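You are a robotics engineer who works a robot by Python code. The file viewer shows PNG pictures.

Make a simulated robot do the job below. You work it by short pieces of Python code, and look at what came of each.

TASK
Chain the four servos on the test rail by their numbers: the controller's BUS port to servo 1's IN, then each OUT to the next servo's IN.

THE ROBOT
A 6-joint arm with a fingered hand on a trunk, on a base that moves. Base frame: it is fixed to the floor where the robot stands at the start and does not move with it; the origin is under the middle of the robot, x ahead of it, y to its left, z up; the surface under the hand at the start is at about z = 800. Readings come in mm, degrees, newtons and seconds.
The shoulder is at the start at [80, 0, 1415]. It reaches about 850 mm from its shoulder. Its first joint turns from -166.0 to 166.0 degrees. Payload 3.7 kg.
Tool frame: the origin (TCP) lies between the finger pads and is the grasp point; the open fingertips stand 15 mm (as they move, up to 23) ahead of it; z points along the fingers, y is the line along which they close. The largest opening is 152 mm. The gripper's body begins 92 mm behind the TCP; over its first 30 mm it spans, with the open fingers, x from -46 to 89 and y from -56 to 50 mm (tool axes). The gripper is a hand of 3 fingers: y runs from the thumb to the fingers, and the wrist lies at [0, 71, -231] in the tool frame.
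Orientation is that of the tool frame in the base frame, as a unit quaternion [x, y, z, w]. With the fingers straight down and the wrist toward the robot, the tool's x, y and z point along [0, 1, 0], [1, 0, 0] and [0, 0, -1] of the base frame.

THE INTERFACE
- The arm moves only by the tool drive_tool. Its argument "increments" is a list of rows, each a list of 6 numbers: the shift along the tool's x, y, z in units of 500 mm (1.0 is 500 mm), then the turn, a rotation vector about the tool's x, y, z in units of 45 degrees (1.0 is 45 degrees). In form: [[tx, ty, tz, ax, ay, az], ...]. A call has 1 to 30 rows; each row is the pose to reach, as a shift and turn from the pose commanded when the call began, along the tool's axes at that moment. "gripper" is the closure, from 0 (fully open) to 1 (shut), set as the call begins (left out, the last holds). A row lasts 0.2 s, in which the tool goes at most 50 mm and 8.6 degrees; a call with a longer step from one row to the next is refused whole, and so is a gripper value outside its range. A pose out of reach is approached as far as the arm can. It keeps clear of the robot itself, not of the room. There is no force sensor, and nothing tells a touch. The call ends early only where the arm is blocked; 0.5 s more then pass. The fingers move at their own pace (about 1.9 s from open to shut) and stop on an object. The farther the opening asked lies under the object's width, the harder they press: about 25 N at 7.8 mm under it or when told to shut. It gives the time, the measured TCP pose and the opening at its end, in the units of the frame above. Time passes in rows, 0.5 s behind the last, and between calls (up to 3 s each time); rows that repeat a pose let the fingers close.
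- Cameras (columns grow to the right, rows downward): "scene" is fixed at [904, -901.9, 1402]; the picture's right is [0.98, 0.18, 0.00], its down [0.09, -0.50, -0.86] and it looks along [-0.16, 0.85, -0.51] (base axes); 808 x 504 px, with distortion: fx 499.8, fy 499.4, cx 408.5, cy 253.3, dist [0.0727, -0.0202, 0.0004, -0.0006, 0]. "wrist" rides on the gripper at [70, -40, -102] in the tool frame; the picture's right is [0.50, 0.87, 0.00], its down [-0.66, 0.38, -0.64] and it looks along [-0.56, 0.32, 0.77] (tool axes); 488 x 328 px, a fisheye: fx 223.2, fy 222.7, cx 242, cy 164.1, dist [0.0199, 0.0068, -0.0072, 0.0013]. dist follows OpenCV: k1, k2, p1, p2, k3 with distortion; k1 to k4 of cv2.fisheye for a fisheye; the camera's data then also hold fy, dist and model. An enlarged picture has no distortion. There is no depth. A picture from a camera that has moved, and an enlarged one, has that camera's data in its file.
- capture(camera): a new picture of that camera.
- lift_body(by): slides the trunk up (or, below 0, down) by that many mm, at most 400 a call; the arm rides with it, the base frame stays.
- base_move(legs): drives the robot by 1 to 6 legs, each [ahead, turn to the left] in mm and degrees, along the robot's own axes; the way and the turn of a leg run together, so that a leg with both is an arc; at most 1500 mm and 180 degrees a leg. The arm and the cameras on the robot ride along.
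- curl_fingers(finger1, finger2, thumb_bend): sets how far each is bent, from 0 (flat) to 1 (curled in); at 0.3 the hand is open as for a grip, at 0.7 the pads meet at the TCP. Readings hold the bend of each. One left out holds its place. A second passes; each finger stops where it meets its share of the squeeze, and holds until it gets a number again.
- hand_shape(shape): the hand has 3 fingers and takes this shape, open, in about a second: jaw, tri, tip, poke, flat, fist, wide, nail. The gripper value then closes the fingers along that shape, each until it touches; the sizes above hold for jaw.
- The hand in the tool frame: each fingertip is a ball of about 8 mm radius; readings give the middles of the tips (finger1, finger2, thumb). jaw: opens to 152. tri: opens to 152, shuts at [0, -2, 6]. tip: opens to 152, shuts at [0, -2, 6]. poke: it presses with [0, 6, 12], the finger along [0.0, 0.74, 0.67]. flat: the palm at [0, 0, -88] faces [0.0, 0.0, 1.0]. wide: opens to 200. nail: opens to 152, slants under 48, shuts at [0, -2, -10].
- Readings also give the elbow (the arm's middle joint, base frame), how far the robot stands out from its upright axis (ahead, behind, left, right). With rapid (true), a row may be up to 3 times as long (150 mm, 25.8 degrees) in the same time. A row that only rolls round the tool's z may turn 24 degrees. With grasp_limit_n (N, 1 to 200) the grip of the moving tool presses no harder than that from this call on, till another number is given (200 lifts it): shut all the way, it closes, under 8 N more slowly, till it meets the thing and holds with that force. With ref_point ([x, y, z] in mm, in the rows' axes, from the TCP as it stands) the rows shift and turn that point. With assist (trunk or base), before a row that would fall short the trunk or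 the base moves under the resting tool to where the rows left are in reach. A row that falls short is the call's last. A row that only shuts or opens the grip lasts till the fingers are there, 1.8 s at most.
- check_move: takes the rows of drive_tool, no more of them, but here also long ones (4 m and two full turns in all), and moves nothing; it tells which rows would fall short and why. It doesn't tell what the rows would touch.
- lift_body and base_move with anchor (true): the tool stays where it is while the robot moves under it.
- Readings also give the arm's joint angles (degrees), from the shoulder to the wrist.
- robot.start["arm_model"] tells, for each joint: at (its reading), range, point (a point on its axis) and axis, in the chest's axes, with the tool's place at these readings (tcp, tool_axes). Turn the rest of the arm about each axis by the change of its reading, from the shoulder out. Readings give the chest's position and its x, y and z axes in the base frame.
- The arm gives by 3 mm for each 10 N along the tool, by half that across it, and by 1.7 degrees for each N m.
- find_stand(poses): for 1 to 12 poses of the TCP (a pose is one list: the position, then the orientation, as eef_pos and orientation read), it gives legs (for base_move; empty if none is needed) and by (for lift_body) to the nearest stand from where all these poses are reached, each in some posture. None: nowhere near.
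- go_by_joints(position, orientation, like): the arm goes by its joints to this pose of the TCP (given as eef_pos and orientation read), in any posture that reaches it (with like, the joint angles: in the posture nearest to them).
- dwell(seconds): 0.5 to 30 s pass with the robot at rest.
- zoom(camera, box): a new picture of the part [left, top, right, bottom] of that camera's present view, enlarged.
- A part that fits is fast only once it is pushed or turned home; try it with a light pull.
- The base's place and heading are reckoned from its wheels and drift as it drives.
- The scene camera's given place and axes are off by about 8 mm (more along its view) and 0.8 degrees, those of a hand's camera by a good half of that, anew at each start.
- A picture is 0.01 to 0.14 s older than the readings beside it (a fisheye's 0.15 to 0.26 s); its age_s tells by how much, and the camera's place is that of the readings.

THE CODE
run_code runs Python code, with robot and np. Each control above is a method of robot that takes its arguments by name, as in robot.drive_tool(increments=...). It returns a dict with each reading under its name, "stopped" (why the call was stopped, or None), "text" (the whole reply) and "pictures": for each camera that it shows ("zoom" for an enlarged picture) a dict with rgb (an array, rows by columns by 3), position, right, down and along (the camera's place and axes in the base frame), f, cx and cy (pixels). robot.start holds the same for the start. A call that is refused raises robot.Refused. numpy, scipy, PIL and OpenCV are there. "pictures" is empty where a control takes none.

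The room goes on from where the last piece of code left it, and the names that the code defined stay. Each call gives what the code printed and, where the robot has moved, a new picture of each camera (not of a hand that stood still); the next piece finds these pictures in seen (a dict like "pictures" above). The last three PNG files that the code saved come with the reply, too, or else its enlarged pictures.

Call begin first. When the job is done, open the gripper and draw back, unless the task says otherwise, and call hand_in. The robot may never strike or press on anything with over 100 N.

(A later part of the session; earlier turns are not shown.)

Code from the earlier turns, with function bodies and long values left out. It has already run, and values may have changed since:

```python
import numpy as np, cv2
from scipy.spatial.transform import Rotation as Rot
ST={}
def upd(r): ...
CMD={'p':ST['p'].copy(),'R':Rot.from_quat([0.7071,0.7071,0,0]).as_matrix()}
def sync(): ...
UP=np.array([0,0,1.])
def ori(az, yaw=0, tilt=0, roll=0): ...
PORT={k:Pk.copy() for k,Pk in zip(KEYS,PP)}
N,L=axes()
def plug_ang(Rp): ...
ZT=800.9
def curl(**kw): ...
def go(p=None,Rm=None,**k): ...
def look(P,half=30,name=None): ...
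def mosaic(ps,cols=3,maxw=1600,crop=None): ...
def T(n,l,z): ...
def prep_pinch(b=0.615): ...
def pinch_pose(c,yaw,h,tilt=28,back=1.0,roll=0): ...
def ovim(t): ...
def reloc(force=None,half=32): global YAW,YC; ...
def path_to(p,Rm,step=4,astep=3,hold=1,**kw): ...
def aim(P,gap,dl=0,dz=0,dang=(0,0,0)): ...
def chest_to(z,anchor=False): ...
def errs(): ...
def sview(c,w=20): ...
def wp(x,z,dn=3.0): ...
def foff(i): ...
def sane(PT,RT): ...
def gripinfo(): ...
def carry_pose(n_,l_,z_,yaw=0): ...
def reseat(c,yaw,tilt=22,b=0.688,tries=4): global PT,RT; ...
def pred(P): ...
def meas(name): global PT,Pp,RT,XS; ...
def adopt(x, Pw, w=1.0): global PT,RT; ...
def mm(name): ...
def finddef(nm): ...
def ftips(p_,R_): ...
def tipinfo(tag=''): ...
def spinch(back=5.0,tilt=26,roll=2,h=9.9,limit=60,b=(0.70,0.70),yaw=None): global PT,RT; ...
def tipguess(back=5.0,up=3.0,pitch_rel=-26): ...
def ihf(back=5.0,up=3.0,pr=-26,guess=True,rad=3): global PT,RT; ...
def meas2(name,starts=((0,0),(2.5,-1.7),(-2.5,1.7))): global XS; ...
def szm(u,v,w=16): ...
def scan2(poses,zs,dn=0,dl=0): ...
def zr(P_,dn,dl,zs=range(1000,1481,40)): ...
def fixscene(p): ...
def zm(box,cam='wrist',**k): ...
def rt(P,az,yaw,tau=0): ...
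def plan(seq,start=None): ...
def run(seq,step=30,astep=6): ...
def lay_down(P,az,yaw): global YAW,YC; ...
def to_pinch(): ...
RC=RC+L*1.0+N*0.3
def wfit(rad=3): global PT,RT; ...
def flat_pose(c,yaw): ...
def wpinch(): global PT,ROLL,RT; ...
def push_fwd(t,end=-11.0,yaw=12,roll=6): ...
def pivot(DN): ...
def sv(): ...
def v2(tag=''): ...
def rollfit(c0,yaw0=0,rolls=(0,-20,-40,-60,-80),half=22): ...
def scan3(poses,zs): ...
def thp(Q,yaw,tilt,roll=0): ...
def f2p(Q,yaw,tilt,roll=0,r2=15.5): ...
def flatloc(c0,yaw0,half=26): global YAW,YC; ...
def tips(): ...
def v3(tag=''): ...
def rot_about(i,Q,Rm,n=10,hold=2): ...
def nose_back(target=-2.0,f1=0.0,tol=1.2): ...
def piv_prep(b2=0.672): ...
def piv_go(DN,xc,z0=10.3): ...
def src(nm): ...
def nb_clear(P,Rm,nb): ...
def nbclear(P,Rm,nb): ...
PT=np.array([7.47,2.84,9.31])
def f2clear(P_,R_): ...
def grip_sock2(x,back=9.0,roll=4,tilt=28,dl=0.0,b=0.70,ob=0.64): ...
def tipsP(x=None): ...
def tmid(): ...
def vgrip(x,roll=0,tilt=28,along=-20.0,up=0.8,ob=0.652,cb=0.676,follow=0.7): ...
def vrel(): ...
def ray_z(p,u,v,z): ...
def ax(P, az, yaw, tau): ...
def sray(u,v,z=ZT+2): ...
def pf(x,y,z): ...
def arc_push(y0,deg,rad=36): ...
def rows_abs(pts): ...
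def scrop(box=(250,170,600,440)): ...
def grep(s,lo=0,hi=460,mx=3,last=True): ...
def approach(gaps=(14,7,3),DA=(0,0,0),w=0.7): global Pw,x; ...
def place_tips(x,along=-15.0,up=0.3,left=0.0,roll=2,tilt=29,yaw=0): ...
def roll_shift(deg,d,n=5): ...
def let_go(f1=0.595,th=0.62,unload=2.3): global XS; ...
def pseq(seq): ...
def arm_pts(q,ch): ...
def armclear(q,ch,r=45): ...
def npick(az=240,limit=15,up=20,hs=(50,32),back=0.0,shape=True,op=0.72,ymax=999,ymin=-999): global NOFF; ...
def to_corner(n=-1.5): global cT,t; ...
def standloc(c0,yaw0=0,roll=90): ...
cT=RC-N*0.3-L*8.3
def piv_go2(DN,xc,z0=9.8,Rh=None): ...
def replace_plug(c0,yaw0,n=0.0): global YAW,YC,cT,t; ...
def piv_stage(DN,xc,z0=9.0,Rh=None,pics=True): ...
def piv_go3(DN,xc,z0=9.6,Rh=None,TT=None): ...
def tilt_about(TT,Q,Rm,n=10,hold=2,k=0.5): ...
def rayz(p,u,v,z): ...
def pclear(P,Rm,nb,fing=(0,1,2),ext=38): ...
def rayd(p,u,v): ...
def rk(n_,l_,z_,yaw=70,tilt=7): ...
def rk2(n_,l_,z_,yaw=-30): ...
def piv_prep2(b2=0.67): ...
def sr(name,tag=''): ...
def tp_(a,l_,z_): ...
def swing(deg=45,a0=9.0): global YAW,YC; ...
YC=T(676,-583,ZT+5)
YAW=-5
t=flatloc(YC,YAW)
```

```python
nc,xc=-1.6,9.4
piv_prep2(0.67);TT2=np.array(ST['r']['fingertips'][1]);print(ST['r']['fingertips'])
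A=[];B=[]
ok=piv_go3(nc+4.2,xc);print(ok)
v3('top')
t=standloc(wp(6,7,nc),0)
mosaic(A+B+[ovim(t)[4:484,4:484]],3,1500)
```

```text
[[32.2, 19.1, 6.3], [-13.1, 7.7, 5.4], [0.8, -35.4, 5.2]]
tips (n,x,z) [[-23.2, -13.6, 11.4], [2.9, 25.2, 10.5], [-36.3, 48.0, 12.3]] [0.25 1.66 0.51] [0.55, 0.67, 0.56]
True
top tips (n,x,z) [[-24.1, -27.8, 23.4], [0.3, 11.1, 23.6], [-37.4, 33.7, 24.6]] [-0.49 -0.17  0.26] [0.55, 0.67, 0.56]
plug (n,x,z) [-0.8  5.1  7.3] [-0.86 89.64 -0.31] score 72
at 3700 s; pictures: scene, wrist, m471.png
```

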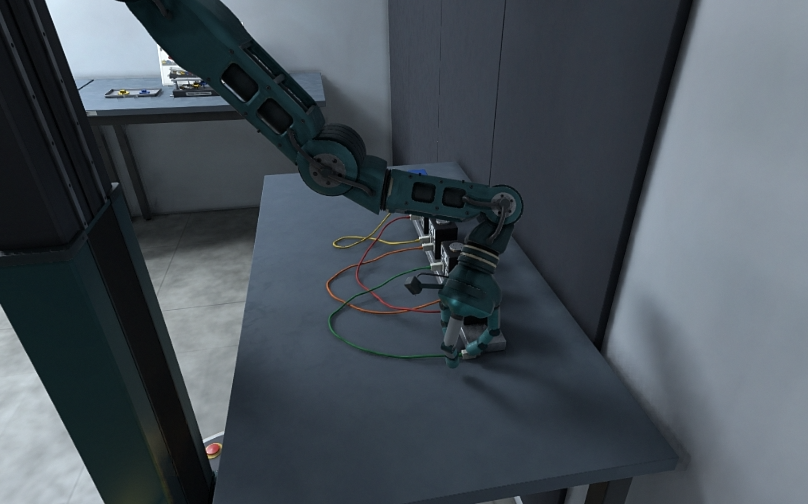

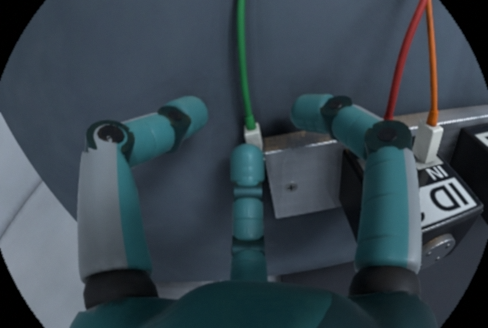

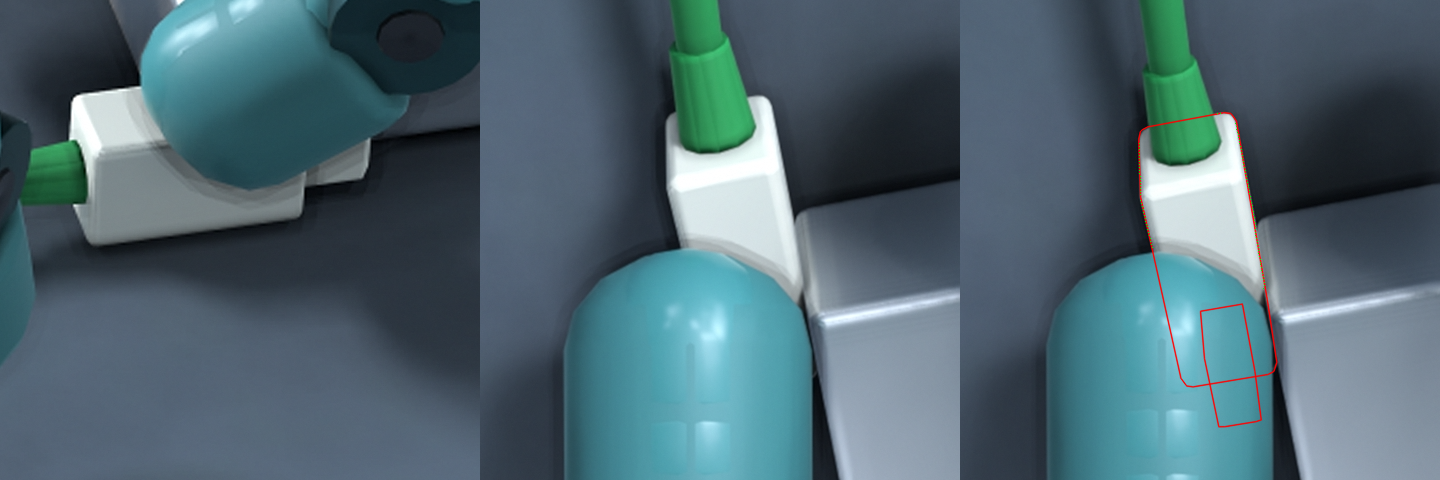

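```python
A=[];B=[]
upd(robot.drive_tool(increments=[[0]*6],grasp_limit_n=60))
curl(finger1=0.615,thumb_bend=0.63);upd(robot.dwell(seconds=0.8));tips();print(TT2,ST['r']['fingertips'][1])
TT2=np.array([-12.0,7.1,6.1])
tilt_about(TT2,wp(9.3,22.4,3.0),ori(150,-8,9),n=8);upd(robot.dwell(seconds=0.5));tips();t=standloc(t[1],0)
tilt_about(TT2,wp(8.8,22.2,4.2),ori(150,-5,19),n=8);upd(robot.dwell(seconds=0.5));v3('t19');t=standloc(t[1],0)
tilt_about(TT2,wp(8.6,22.0,5.6),ori(150,-3,28),n=8);upd(robot.dwell(seconds=0.5));v3('t28');t=standloc(t[1],0)
mosaic(A+B,2,1000)
```

```text
tips [[22.1, 12.7, 5.7], [-11.5, 7.3, 7.3], [0.3, -21.0, 6.0]] [0.61, 0.67, 0.63]
tips (n,x,z) [[-21.0, -15.8, 24.3], [1.3, 12.2, 22.5], [-27.3, 23.9, 23.9]] [-0.49 -0.71  0.86] [0.61, 0.67, 0.63]
[-13.1   7.7   5.4] [-13.2, 6.9, 6.2]
tips (n,x,z) [[-19.2, -15.6, 19.7], [0.4, 9.6, 23.1], [-22.8, 24.4, 19.6]] [ 0.64 -0.9   1.49] [0.61, 0.69, 0.63]
plug (n,x,z) [-2.7  4.9  5.1] [-0.37 89.64  0.31] score 105
t19 tips (n,x,z) [[-20.3, -15.3, 12.3], [7.0, 8.7, 20.6], [-21.9, 24.8, 12.8]] [-0.81 -0.34 -0.79] [0.61, 0.65, 0.63]
plug (n,x,z) [-4.7  9.7  2.4] [ -3.15 113.08  -2.68] score 74
t28 tips (n,x,z) [[-17.0, -15.6, 10.4], [5.6, 7.7, 23.2], [-17.2, 24.5, 11.0]] [-0.4   0.89  0.17] [0.61, 0.67, 0.63]
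plug (n,x,z) [-6.5 13.9 -1.3] [-2.56 90.14 -1.09] score 64
at 3712 s; pictures: scene, wrist, m472.png
```

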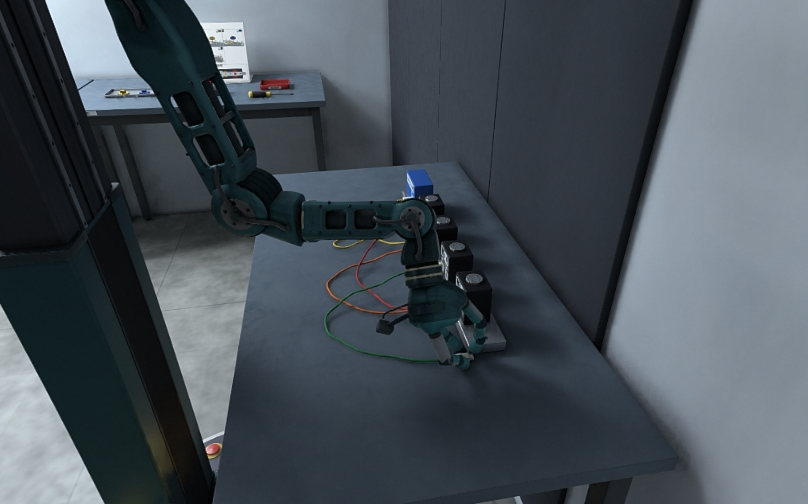

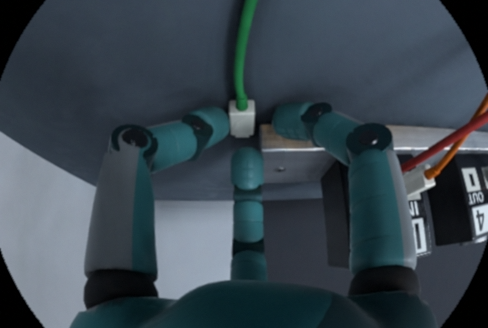

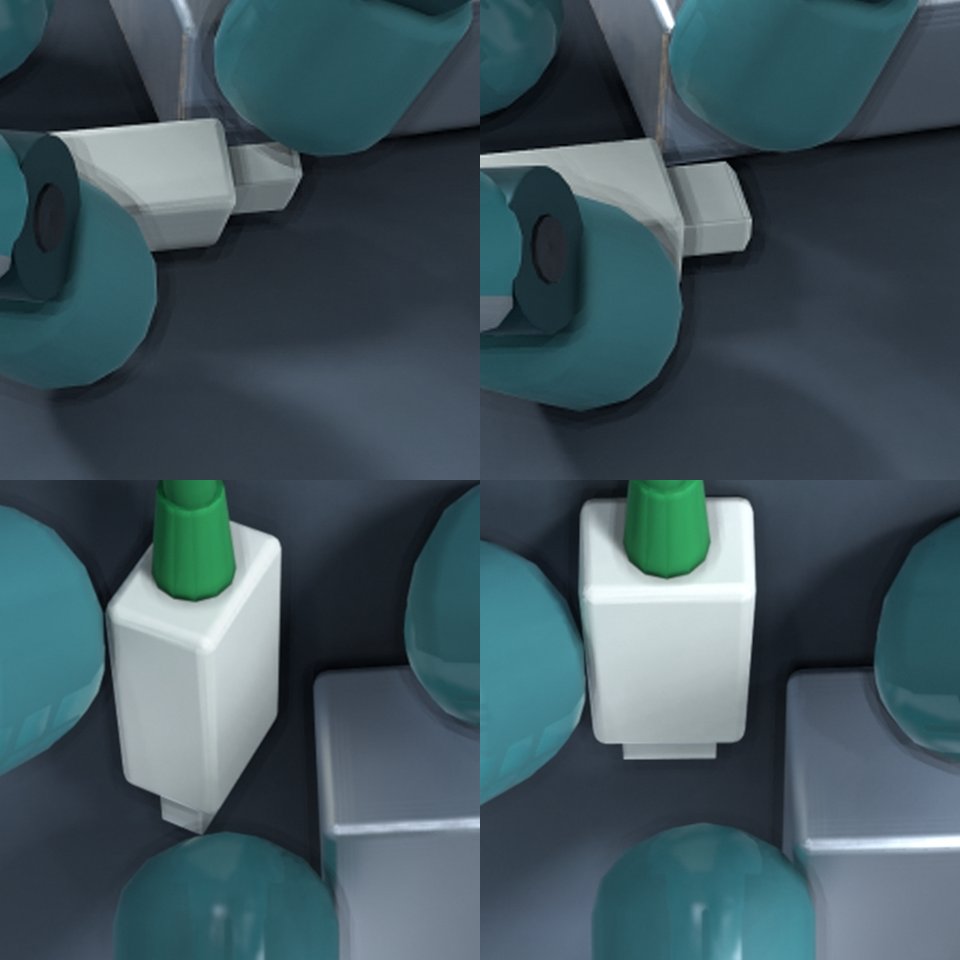

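```python
curl(finger2=0.0);upd(robot.dwell(seconds=0.5))
go(CMD['p']+UP*22,step=6,hold=0,quiet=True)
YC=wp(13,5,-11);YAW=-2
go(*pinch_pose(YC,0,42,tilt=10),step=8,quiet=True);prep_pinch(0.6)
t=flatloc(YC,YAW);assert t[3]['score']>120
upd(robot.drive_tool(increments=[[0]*6],grasp_limit_n=30))
t1=wpinch()
cT=RC+N*(-0.5)-L*8.6
for d_ in [(-6,-34),(32,-36),(-5,-30),(-5,-2)]:
    path_to(*flat_pose(cT+N*d_[0]+L*d_[1],-1),step=5,hold=0)
upd(robot.dwell(seconds=0.5));t2=wfit();print(t2[3]['score'])
P_,R_=flat_pose(cT+N*0.3+L*0.3,-1);path_to(P_-UP*1.2,R_,step=2.5,hold=1);print(errs())
curl(finger1=0.56,thumb_bend=0.625)
go(CMD['p']+UP*10-N*3,step=4,hold=1,quiet=True);upd(robot.dwell(seconds=0.5))
t=flatloc(cT+UP*5.5,0)
mosaic([ovim(t2),ovim(t),sview(RC-N*1-L*9,20)],3,1600)
```

```text
tips [[22.1, 12.7, 5.7], [-59.2, 34.6, 10.4], [0.3, -21.0, 6.0]] [0.61, 0.38, 0.63]
tips [[23.8, 14.1, 5.0], [-97.4, 55.8, -11.4], [-0.5, -28.0, 6.5]] [0.6, 0.05, 0.6]
plug-RC [-12.91 -11.02   3.81] on table [-13.93 -11.07   5.5 ] [-2.82 -1.03  0.13] score 198
tips [[13.4, 8.2, 5.3], [-97.4, 55.8, -11.4], [0.3, -14.8, 6.2]] [0.66, 0.05, 0.66]
 [14.9  9.6  5. ] [ -0.1 -14.1   5.8] [0.66, 0.05, 0.66] d 28.1 roll 1.3 yaw -0.1 z [np.float64(11.3), np.float64(10.7)] [-0.36  0.53 -1.89]
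plug-RC [-12.56  -8.85   7.47] [1.22 7.37 2.03] score 118
plug-RC [ -5.92 -10.45   8.06] [-0.75  6.44  1.82] score 141
141.13970090882088
(array([ 0.2 , -0.44, -0.19]), array([ 0.32, -0.04,  0.31]))
tips [[30.0, 16.4, 6.3], [-97.4, 55.8, -11.4], [-0.4, -23.8, 5.8]] [0.56, 0.05, 0.62]
plug-RC [ -1.41 -10.18   5.44] on table [ -1.46 -10.18   5.5 ] [-1.63 -0.2  -0.9 ] score 197
at 3734 s; pictures: scene, wrist, m473.png
```

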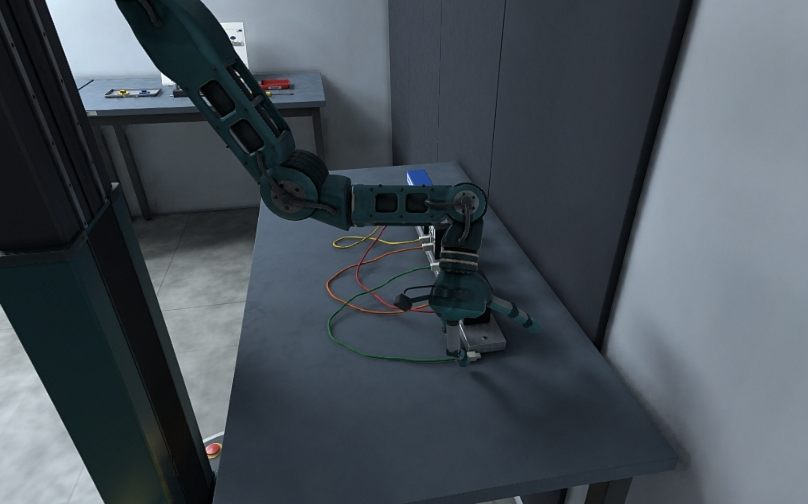

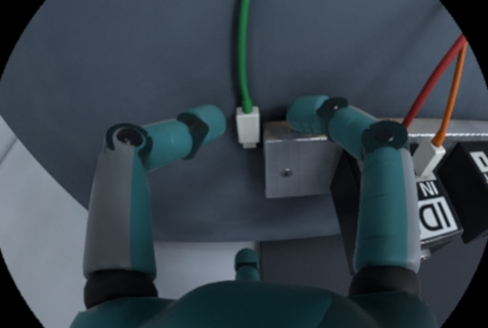

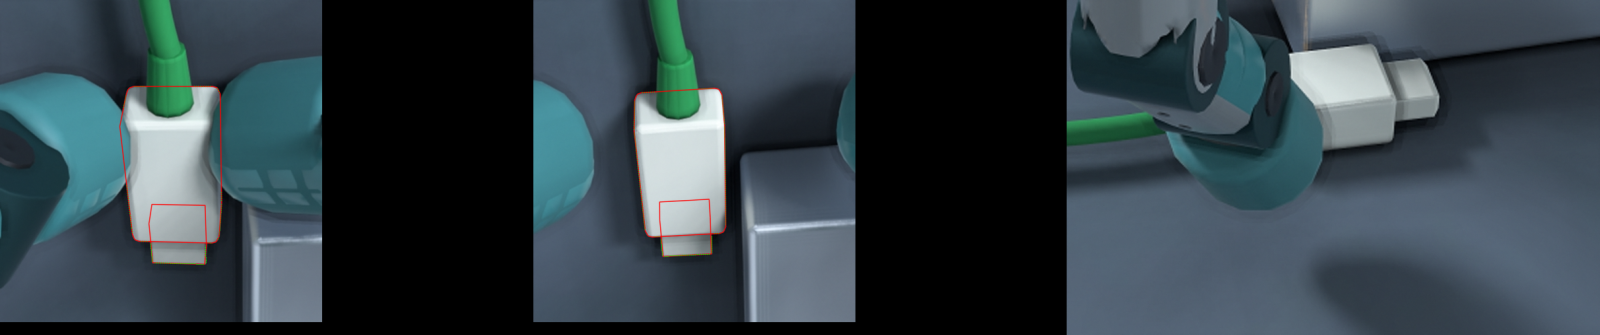

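```python
nc,xc=-1.0,10.3
piv_prep2(0.67);TT2=np.array(ST['r']['fingertips'][1]);print(ST['r']['fingertips'])
A=[];B=[]
ok=piv_go3(nc+4.0,xc);print(ok)
v3('top')
t=standloc(wp(6,7,nc),0)
mosaic(A+B+[ovim(t)[4:484,4:484]],3,1500)
```

```text
[[31.9, 19.0, 5.0], [-12.0, 7.2, 5.0], [-0.4, -35.3, 6.7]]
tips (n,x,z) [[-21.6, -10.7, 11.3], [3.1, 27.4, 9.5], [-34.0, 51.2, 9.3]] [ 0.07  0.34 -0.53] [0.55, 0.67, 0.56]
True
top tips (n,x,z) [[-21.3, -28.2, 23.6], [-2.8, 8.9, 21.5], [-33.8, 33.7, 21.8]] [ 0.33  0.25 -0.7 ] [0.55, 0.7, 0.56]
plug (n,x,z) [-2.6  6.9  5.8] [-0.6  89.76 -1.06] score 105
at 3746 s; pictures: scene, wrist, m474.png
```

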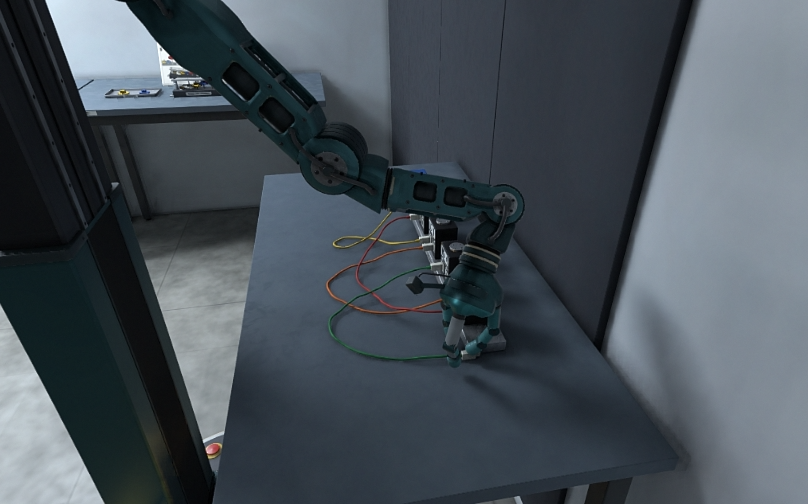

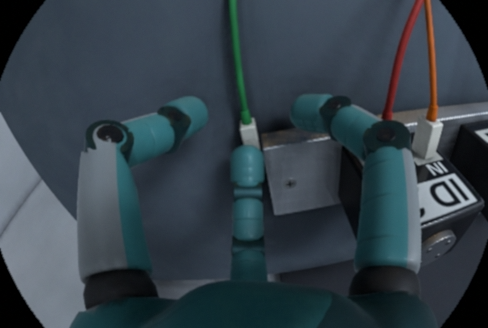

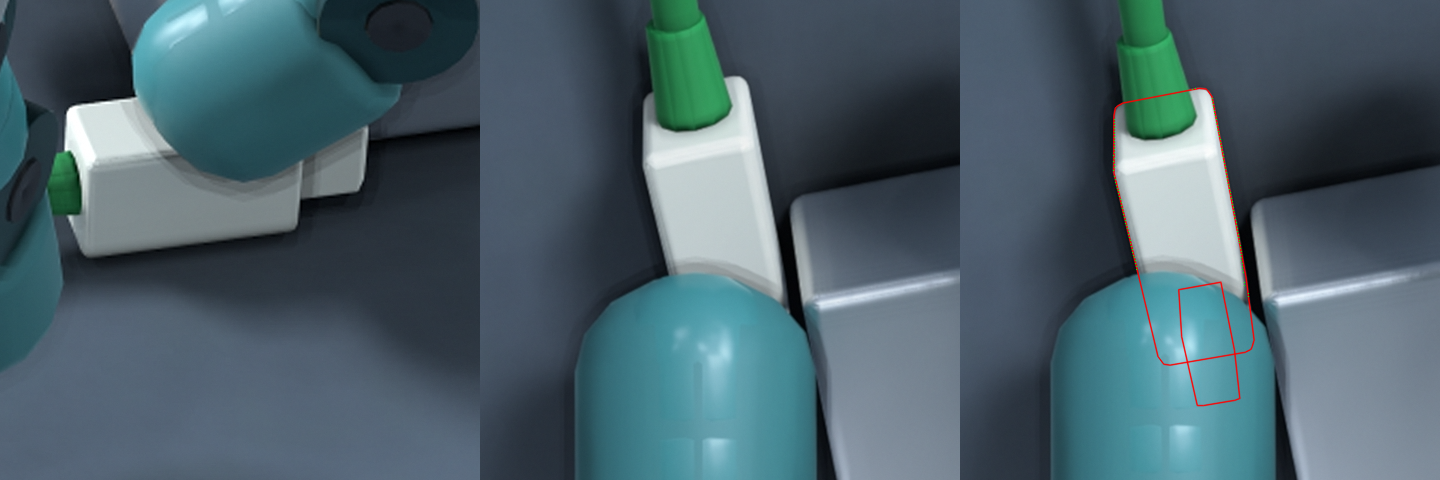

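```python
A=[];B=[]
path_to(CMD['p']+UP*0.9,CMD['R'],hold=1,grasp_limit_n=60)
for k in range(2): upd(robot.dwell(seconds=0.5));tips()
curl(finger1=0.635,thumb_bend=0.66)
for k in range(2): upd(robot.dwell(seconds=0.5));tips()
v3('cage');t=standloc(wp(6.5,7,-2),0)
mosaic(A+B,2,1000)
```

```text
tips (n,x,z) [[-22.7, -28.1, 25.8], [0.6, 9.9, 23.0], [-35.1, 33.8, 24.0]] [-1.    0.13  0.5 ] [0.55, 0.68, 0.56]
tips (n,x,z) [[-22.6, -28.1, 25.8], [1.2, 10.5, 22.8], [-35.0, 33.9, 24.0]] [-0.91  0.1   0.5 ] [0.55, 0.67, 0.56]
tips [[18.9, 10.9, 6.0], [-11.7, 6.4, 6.3], [0.4, -16.7, 6.9]] [0.63, 0.67, 0.66]
tips (n,x,z) [[-18.4, -13.4, 24.4], [1.2, 10.5, 22.8], [-22.5, 18.6, 24.7]] [-0.91  0.1   0.5 ] [0.63, 0.67, 0.66]
tips (n,x,z) [[-18.4, -13.4, 24.4], [1.2, 10.5, 22.8], [-22.5, 18.6, 24.7]] [-0.91  0.1   0.5 ] [0.63, 0.67, 0.66]
cage tips (n,x,z) [[-18.4, -13.4, 24.4], [1.2, 10.5, 22.8], [-22.5, 18.6, 24.7]] [-0.91  0.1   0.5 ] [0.63, 0.67, 0.66]
plug (n,x,z) [-1.5  7.   7.3] [-0.46 89.75 -0.28] score 116
at 3750 s; pictures: scene, wrist, m475.png
```

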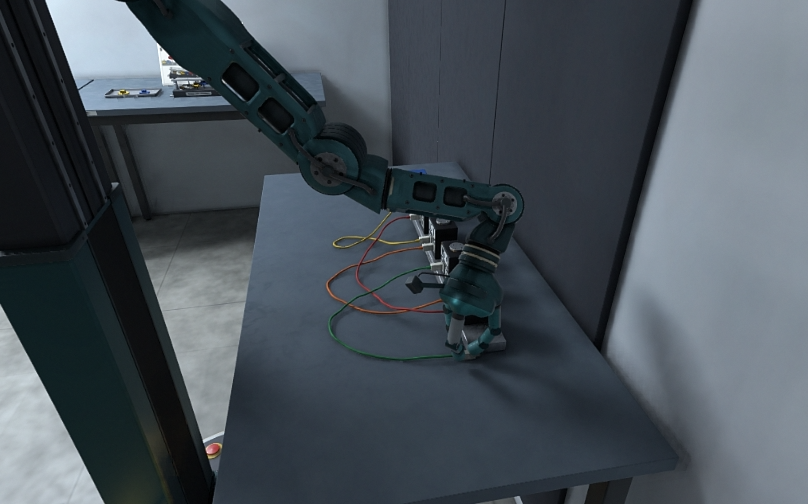

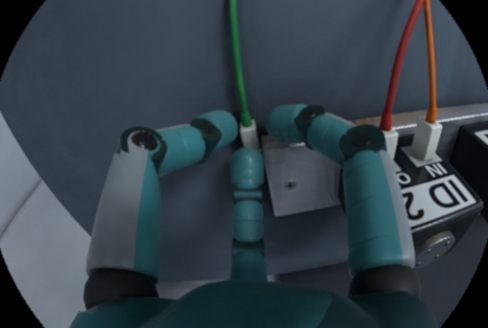

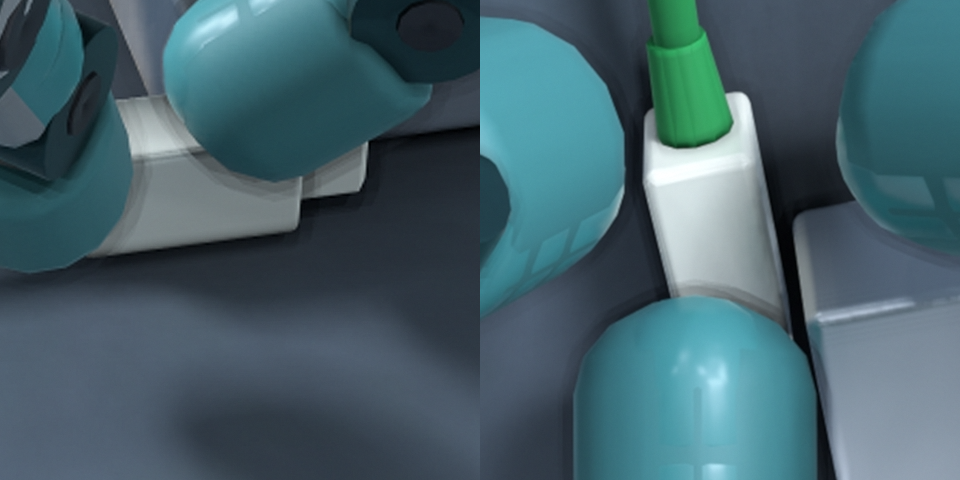

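```python
A=[];B=[]
TT2=np.array([-11.8,6.7,6.2])
tilt_about(TT2,wp(9.6,22.9,3.4),ori(150,-4,17),n=10);upd(robot.dwell(seconds=0.5));v3('t17');t=standloc(t[1],0)
a=plug_ang(t[2])
if t[3]['score']>90 and abs(a[1]-90)<12:
    tilt_about(TT2,wp(9.2,22.7,6.0),ori(150,-3,30),n=8);upd(robot.dwell(seconds=0.5));v3('t30');t=standloc(t[1],0)
mosaic(A+B,2,1000)
```

```text
t17 tips (n,x,z) [[-18.2, -10.7, 15.9], [3.8, 9.9, 22.8], [-17.9, 21.5, 17.3]] [ 0.1  -0.14  0.29] [0.63, 0.67, 0.66]
plug (n,x,z) [-2.   7.6  6.9] [-0.36 91.51  0.35] score 148
t30 tips (n,x,z) [[-14.4, -12.5, 12.0], [5.7, 7.7, 23.9], [-13.9, 19.7, 13.7]] [-0.07  1.55  1.46] [0.63, 0.67, 0.66]
plug (n,x,z) [-2.2  8.1  6.9] [ -1.11 100.98  -0.08] score 132
at 3756 s; pictures: scene, wrist, m476.png
```

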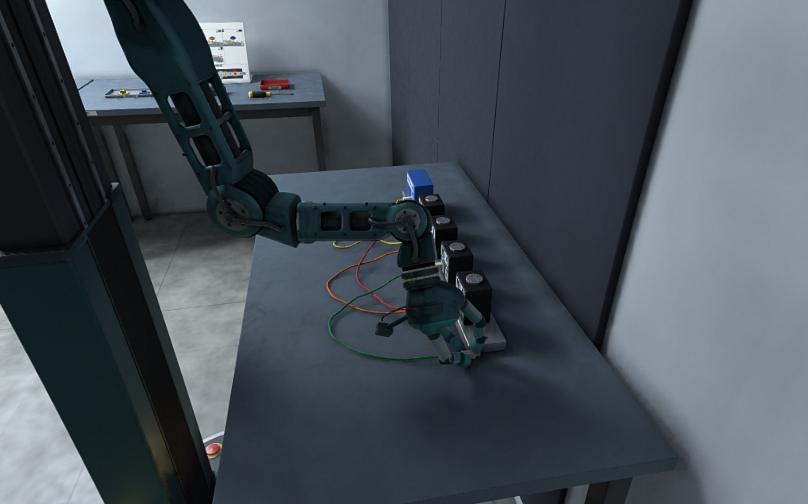

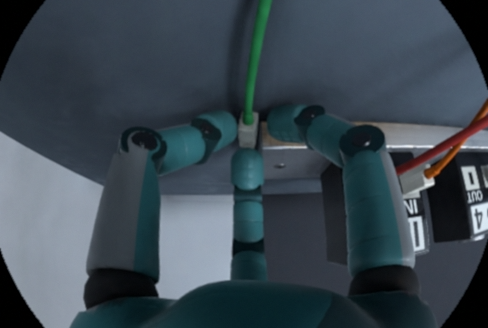

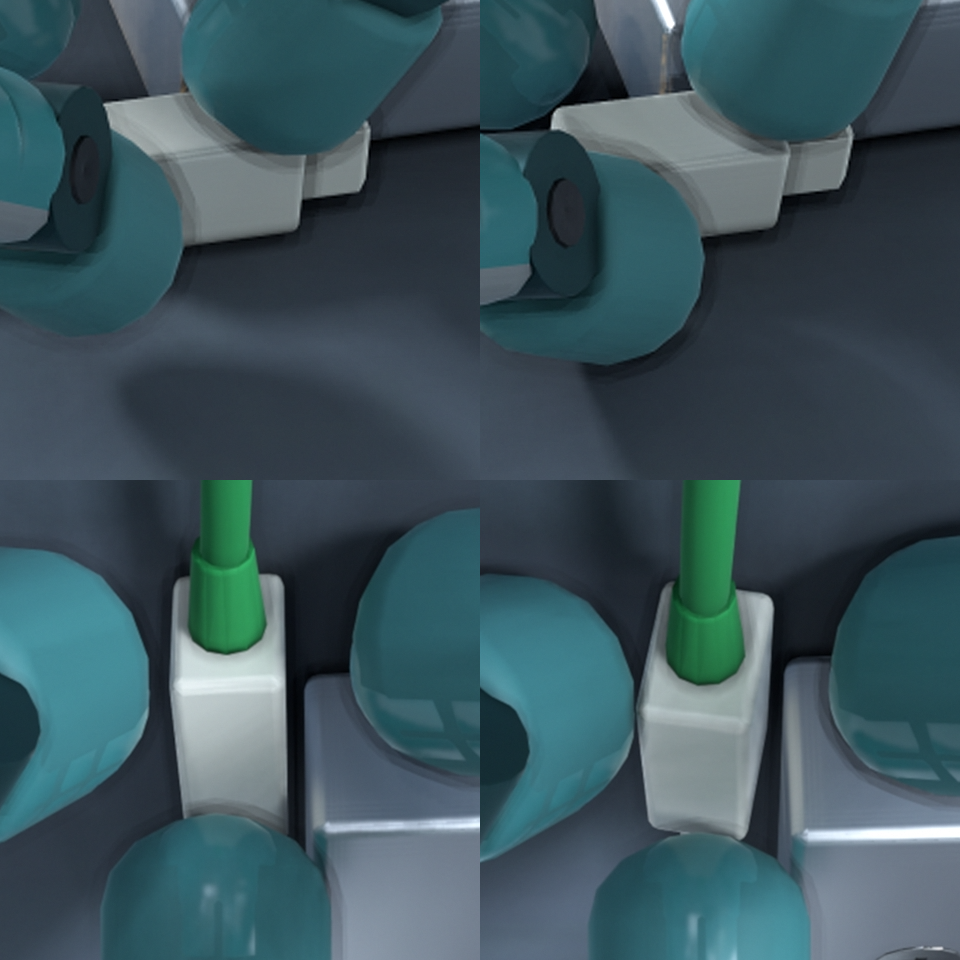

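```python
A=[];B=[]
tilt_about(TT2,wp(9.4,22.3,8.3),ori(150,-3,34),n=6);upd(robot.dwell(seconds=0.5));tips()
curl(finger1=0.648,thumb_bend=0.668);upd(robot.dwell(seconds=0.5));v3('t34');t=standloc(t[1],0)
if t[3]['score']>80 and abs(plug_ang(t[2])[1]-95)<16:
    curl(finger2=0.0);upd(robot.dwell(seconds=1.5));v3('f2');t=standloc(t[1],0)
mosaic(A+B,2,1000)
```

```text
tips (n,x,z) [[-12.4, -10.7, 9.2], [7.6, 10.6, 23.0], [-11.3, 22.6, 11.5]] [-0.58 -0.23  1.58] [0.63, 0.67, 0.66]
tips [[20.9, 12.0, 5.2], [-11.7, 6.4, 6.3], [0.5, -15.6, 5.5]] [0.62, 0.67, 0.66]
t34 tips (n,x,z) [[-10.4, -5.1, 9.5], [5.6, 10.0, 22.2], [-13.4, 22.0, 10.8]] [-2.61  0.36  0.88] [0.65, 0.67, 0.66]
plug (n,x,z) [-1.9  8.9  7.4] [ -0.98 104.36  -0.49] score 101
tips [[13.6, 8.3, 7.6], [-65.0, 37.6, 7.8], [0.5, -15.6, 5.5]] [0.66, 0.35, 0.66]
f2 tips (n,x,z) [[-11.8, -12.7, 8.4], [82.9, 13.5, 94.4], [-10.0, 22.2, 10.6]] [0.77 0.21 0.68] [0.62, 0.01, 0.66]
plug (n,x,z) [-2.2  8.4  7.2] [ -0.77 110.28   0.39] score 113
at 3764 s; pictures: scene, wrist, m477.png
```

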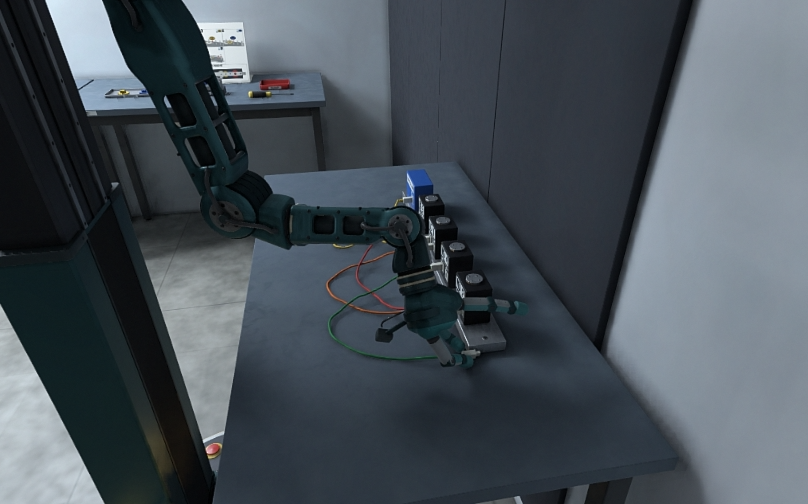

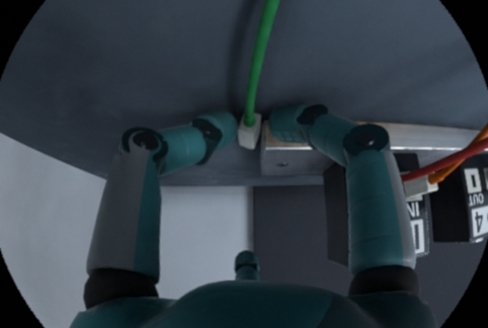

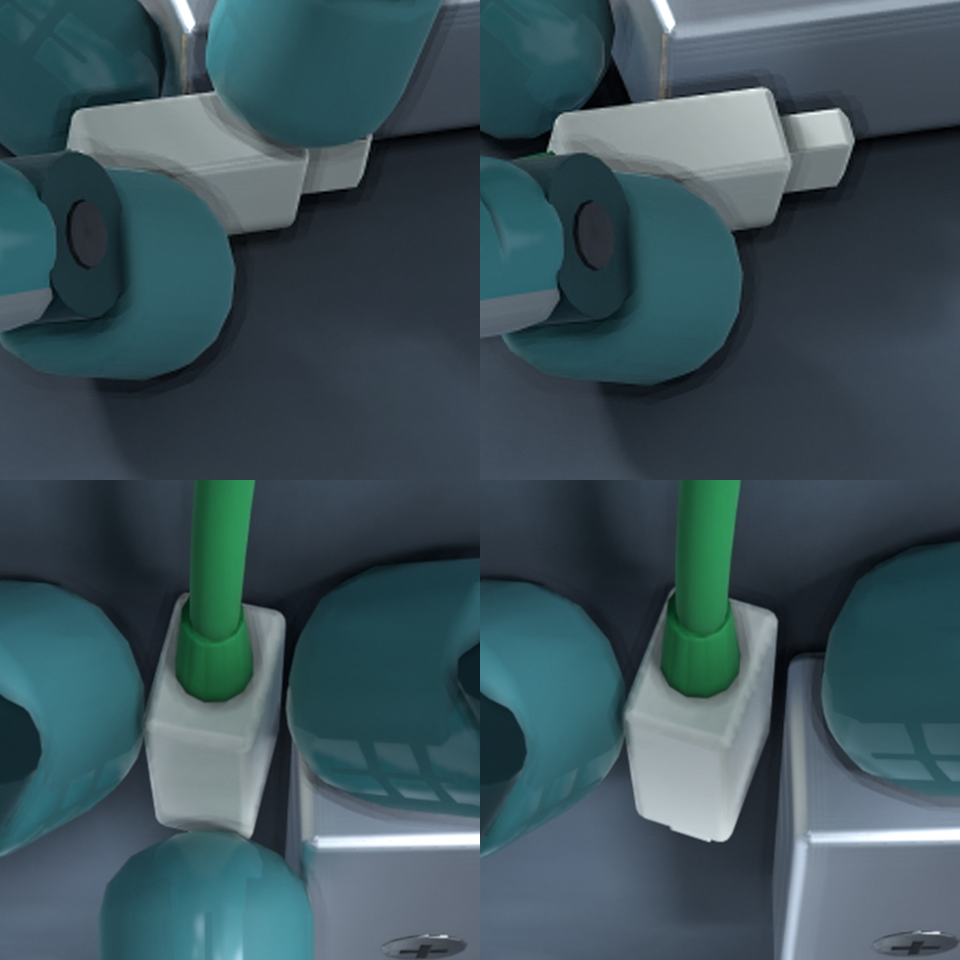

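```python
A=[];B=[]
TT3=np.array(ST['r']['fingertips'][2]);Q=CMD['p']+CMD['R']@TT3
tilt_about(TT3,Q-N*0.6+UP*0.2,ori(150,-3,32,3),n=3,k=0);upd(robot.dwell(seconds=0.5));tips()
curl(finger1=0.655,thumb_bend=0.685);upd(robot.dwell(seconds=0.6));tipinfo('a');v3('a')
curl(finger1=0.685,thumb_bend=0.695);upd(robot.dwell(seconds=1.0));tipinfo('b');v3('b')
mosaic(A+B,2,1000)
```

```text
tips (n,x,z) [[-11.7, -8.2, 9.6], [83.6, 17.9, 90.4], [-10.6, 22.0, 8.6]] [-0.57  0.07 -0.77] [0.64, 0.01, 0.66]
tips [[15.0, 9.1, 6.5], [-99.8, 57.5, -12.1], [0.1, -13.1, 6.4]] [0.65, 0.01, 0.68]
a [16.3  9.4  6.8] [  0.3 -13.    5.7] [0.64, 0.01, 0.68] d 27.5 roll -1.9 yaw 0.8 z [np.float64(9.2), np.float64(10.1)] [-0.51 -0.06 -0.77]
a tips (n,x,z) [[-10.7, -7.2, 9.2], [83.7, 18.0, 90.4], [-10.4, 20.4, 10.1]] [-0.51 -0.06 -0.77] [0.64, 0.01, 0.68]
tips [[11.1, 7.2, 8.0], [-99.8, 57.5, -12.1], [0.8, -11.0, 4.0]] [0.66, 0.01, 0.67]
b [13.   6.8  8.4] [ 0.3 -9.5  5.3] [0.66, 0.01, 0.68] d 20.9 roll -8.6 yaw -0.5 z [np.float64(9.3), np.float64(12.5)] [-1.73 -0.97  0.13]
b tips (n,x,z) [[-10.0, -2.2, 9.3], [82.8, 18.6, 91.0], [-10.2, 18.4, 12.5]] [-1.73 -0.97  0.13] [0.66, 0.01, 0.68]
at 3770 s; pictures: scene, wrist, m478.png
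```

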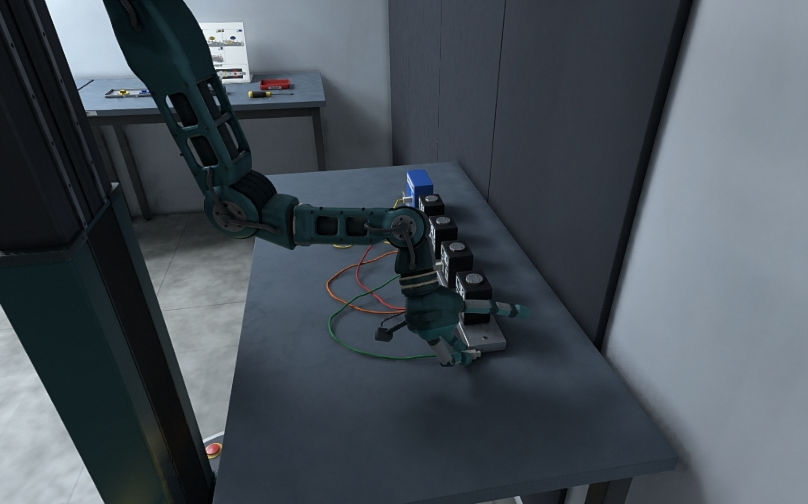

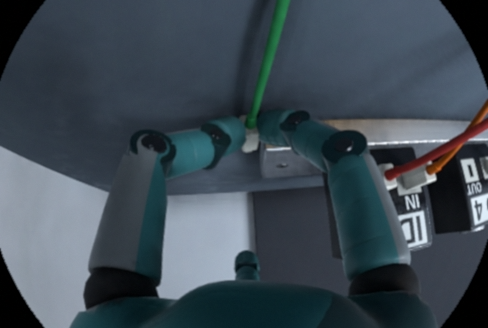

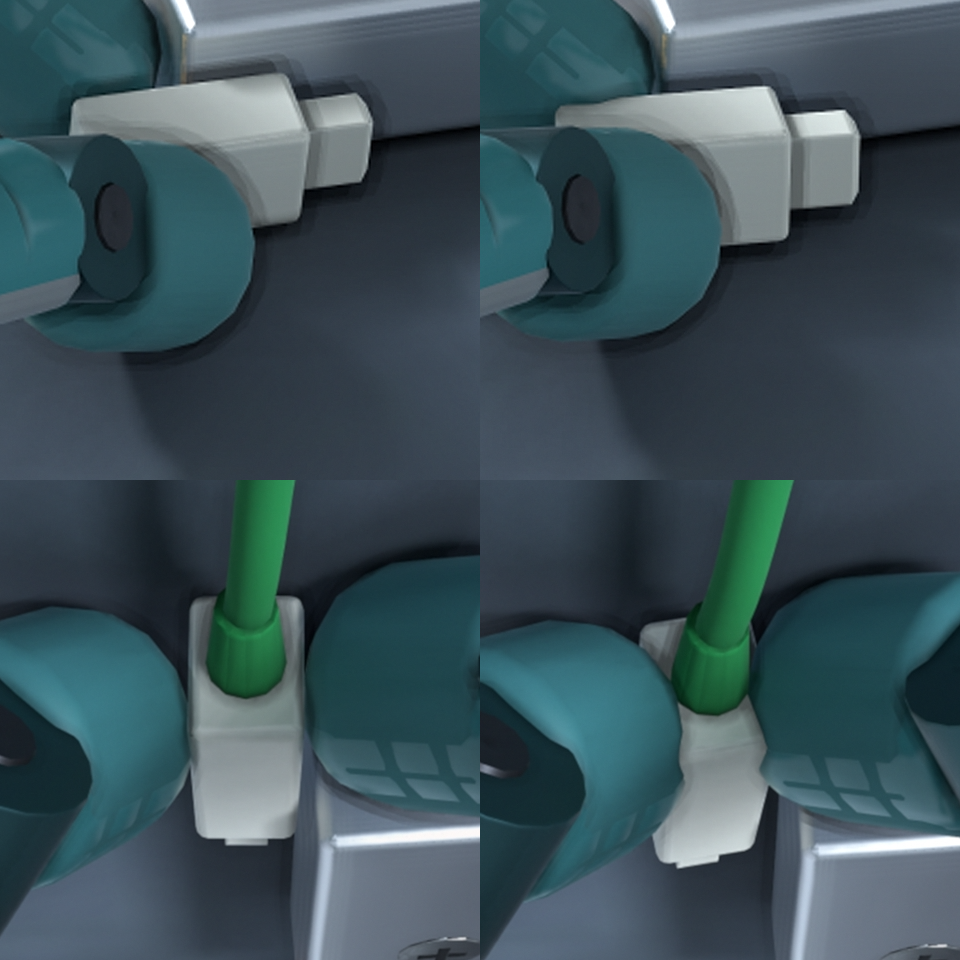

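```python
path_to(CMD['p']-N*12+UP*3-L*2,CMD['R'],step=3,hold=1)
path_to(CMD['p']-N*20+UP*3,CMD['R'],step=4,hold=2)
for k in range(3): upd(robot.dwell(seconds=1.0));tipinfo('back')
ROLL=90
t=ihf(8.0,3.3,pr=-32)
c=ST['p']+ST['R']@PT
mosaic([sview(c,12)['rgb'][14:494,164:644],ovim(t)[4:484,4:484]],cols=2,maxw=1000)
name='3OUT';Pp=PORT[name].copy()
print(np.degrees(Rot.from_matrix(aim(Pp,0)[1]@ori(150,0,28,0).T).as_rotvec())@np.c_[N,L,UP],[pclear(*aim(Pp,g),'3IN',fing=(0,),ext=60) for g in (20,3,-3,-8,-11)],[round(nbclear(*aim(Pp,g),'3IN'),1) for g in (20,3,-3,-8,-11)])
```

```text
back [13.   6.8  8.4] [ 0.3 -9.5  5.3] [0.66, 0.01, 0.68] d 20.9 roll -8.6 yaw -0.5 z [np.float64(15.4), np.float64(18.6)] [-0.2  -0.19  0.23]
back [13.   6.8  8.4] [ 0.3 -9.5  5.3] [0.66, 0.01, 0.68] d 20.9 roll -8.6 yaw -0.5 z [np.float64(15.3), np.float64(18.5)] [-0.2  -0.19  0.13]
back [13.   6.8  8.4] [ 0.3 -9.5  5.3] [0.66, 0.01, 0.68] d 20.9 roll -8.6 yaw -0.5 z [np.float64(15.3), np.float64(18.5)] [-0.2  -0.19  0.13]
plug [ 687.26 -566.94  815.5 ] [-5.25 82.12  0.79] score 67 [ 0.99  0.58 13.17]
tips in plug frame (along, up) [[-9.2, 2.4], [-7.5, 2.6]] [13.   6.8  8.4] [ 0.3 -9.5  5.3]
[10.86 -3.32  2.28] [np.float64(4.0), np.float64(3.5), np.float64(3.5), np.float64(3.5), np.float64(2.2)] [np.float64(22.5), np.float64(10.8), np.float64(7.0), np.float64(4.2), np.float64(2.7)]
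at 3776 s; pictures: scene, wrist, m479.png
```

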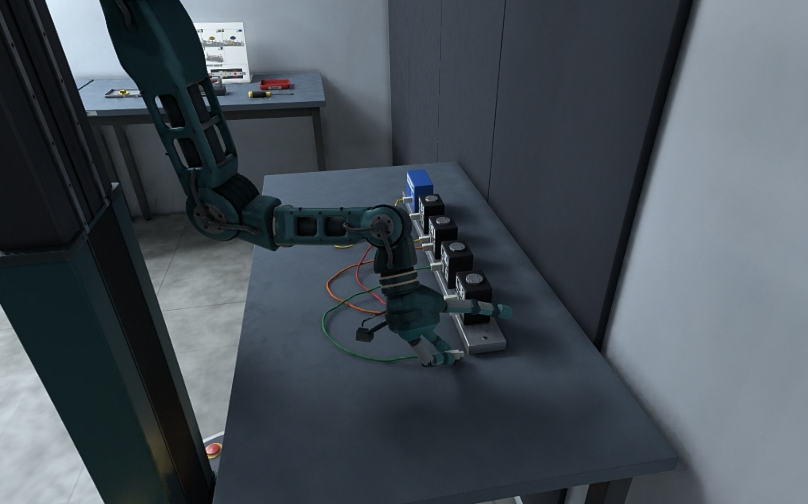

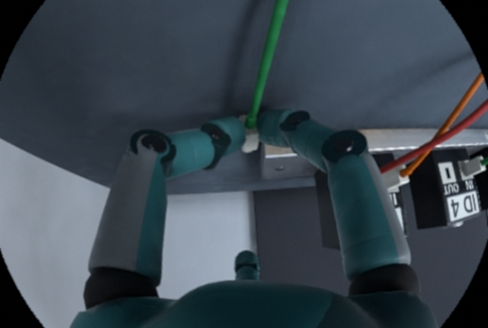

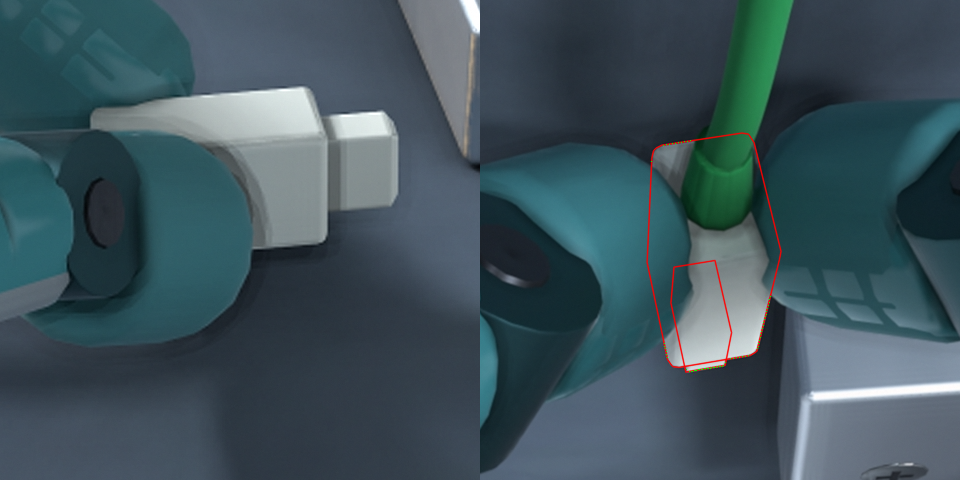

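```python
seq=[carry_pose(674,-566,845,0),carry_pose(662,-560,888,2),('c',1435),carry_pose(658,-400,892,6),carry_pose(658,-270,892,6),carry_pose(662,-160,886,3),aim(Pp,24)]
ok,s_=plan(seq);print(ok);assert ok
ok,_=plan([aim(Pp,-10)],s_)
path_to(*seq[0],step=6,hold=0);path_to(*seq[1],step=8,hold=1)
chest_to(1435,anchor=True);sync();tipinfo()
C=[]
go(*seq[3],step=13,quiet=True);C.append(scrop((280,190,620,440)));tipinfo()
go(*seq[4],step=12,quiet=True);C.append(scrop((280,190,620,440)));tipinfo()
mosaic(C+[look(ST['p']+ST['R']@PT,24)],3,1800)
```

```text
[ 668 -569  856] err 0.0 [ 30   3   0 100 -15 -84 -82] clear 37
[ 656 -564  899] err 0.0 [ 30   2   0 110 -14 -92 -87] clear 67
chest 1435 err 0.0 [ 30   1   0 103 -15 -84 -85]
[ 652 -404  903] err 0.0 [  0  -7   0 112 -22 -93 -61] clear 57
[ 652 -274  903] err 0.0 [ -27   -2    0  106  -25 -104  -37] clear 59
[ 656 -164  897] err 0.0 [ -43   10    0   90  -24 -108  -18] clear 53
[ 674 -146  857] err 0.0 [-44  16   0  74 -23 -99 -10] clear 14
True
[ 708 -146  857] err 0.0 [-40  21   0  66 -23 -95 -12] clear 7
tcp(T) [ 655.65 -563.29  898.4 ] err [-0.2   0.35 -0.73] 0.25 deg q [ 30.5   0.5   0.  103.4 -14.4 -84.1 -85.4] open 6.6
chest [ 361.3 -286.2 1433.2]
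 [13.   6.8  8.4] [ 0.3 -9.5  5.3] [0.66, 0.01, 0.68] d 20.9 roll -0.5 yaw 6.7 z [np.float64(88.8), np.float64(89.0)] [0. 0. 0.]
 [13.   6.8  8.4] [ 0.3 -9.5  5.3] [0.66, 0.01, 0.68] d 20.9 roll -0.8 yaw 10.7 z [np.float64(92.3), np.float64(92.6)] [ 0.42 -0.97 -1.13]
 [13.   6.8  8.4] [ 0.3 -9.5  5.3] [0.66, 0.01, 0.68] d 20.9 roll -0.8 yaw 10.6 z [np.float64(93.8), np.float64(94.1)] [-1.34 -0.66  0.37]
at 3786 s; pictures: scene, wrist, m480.png
```

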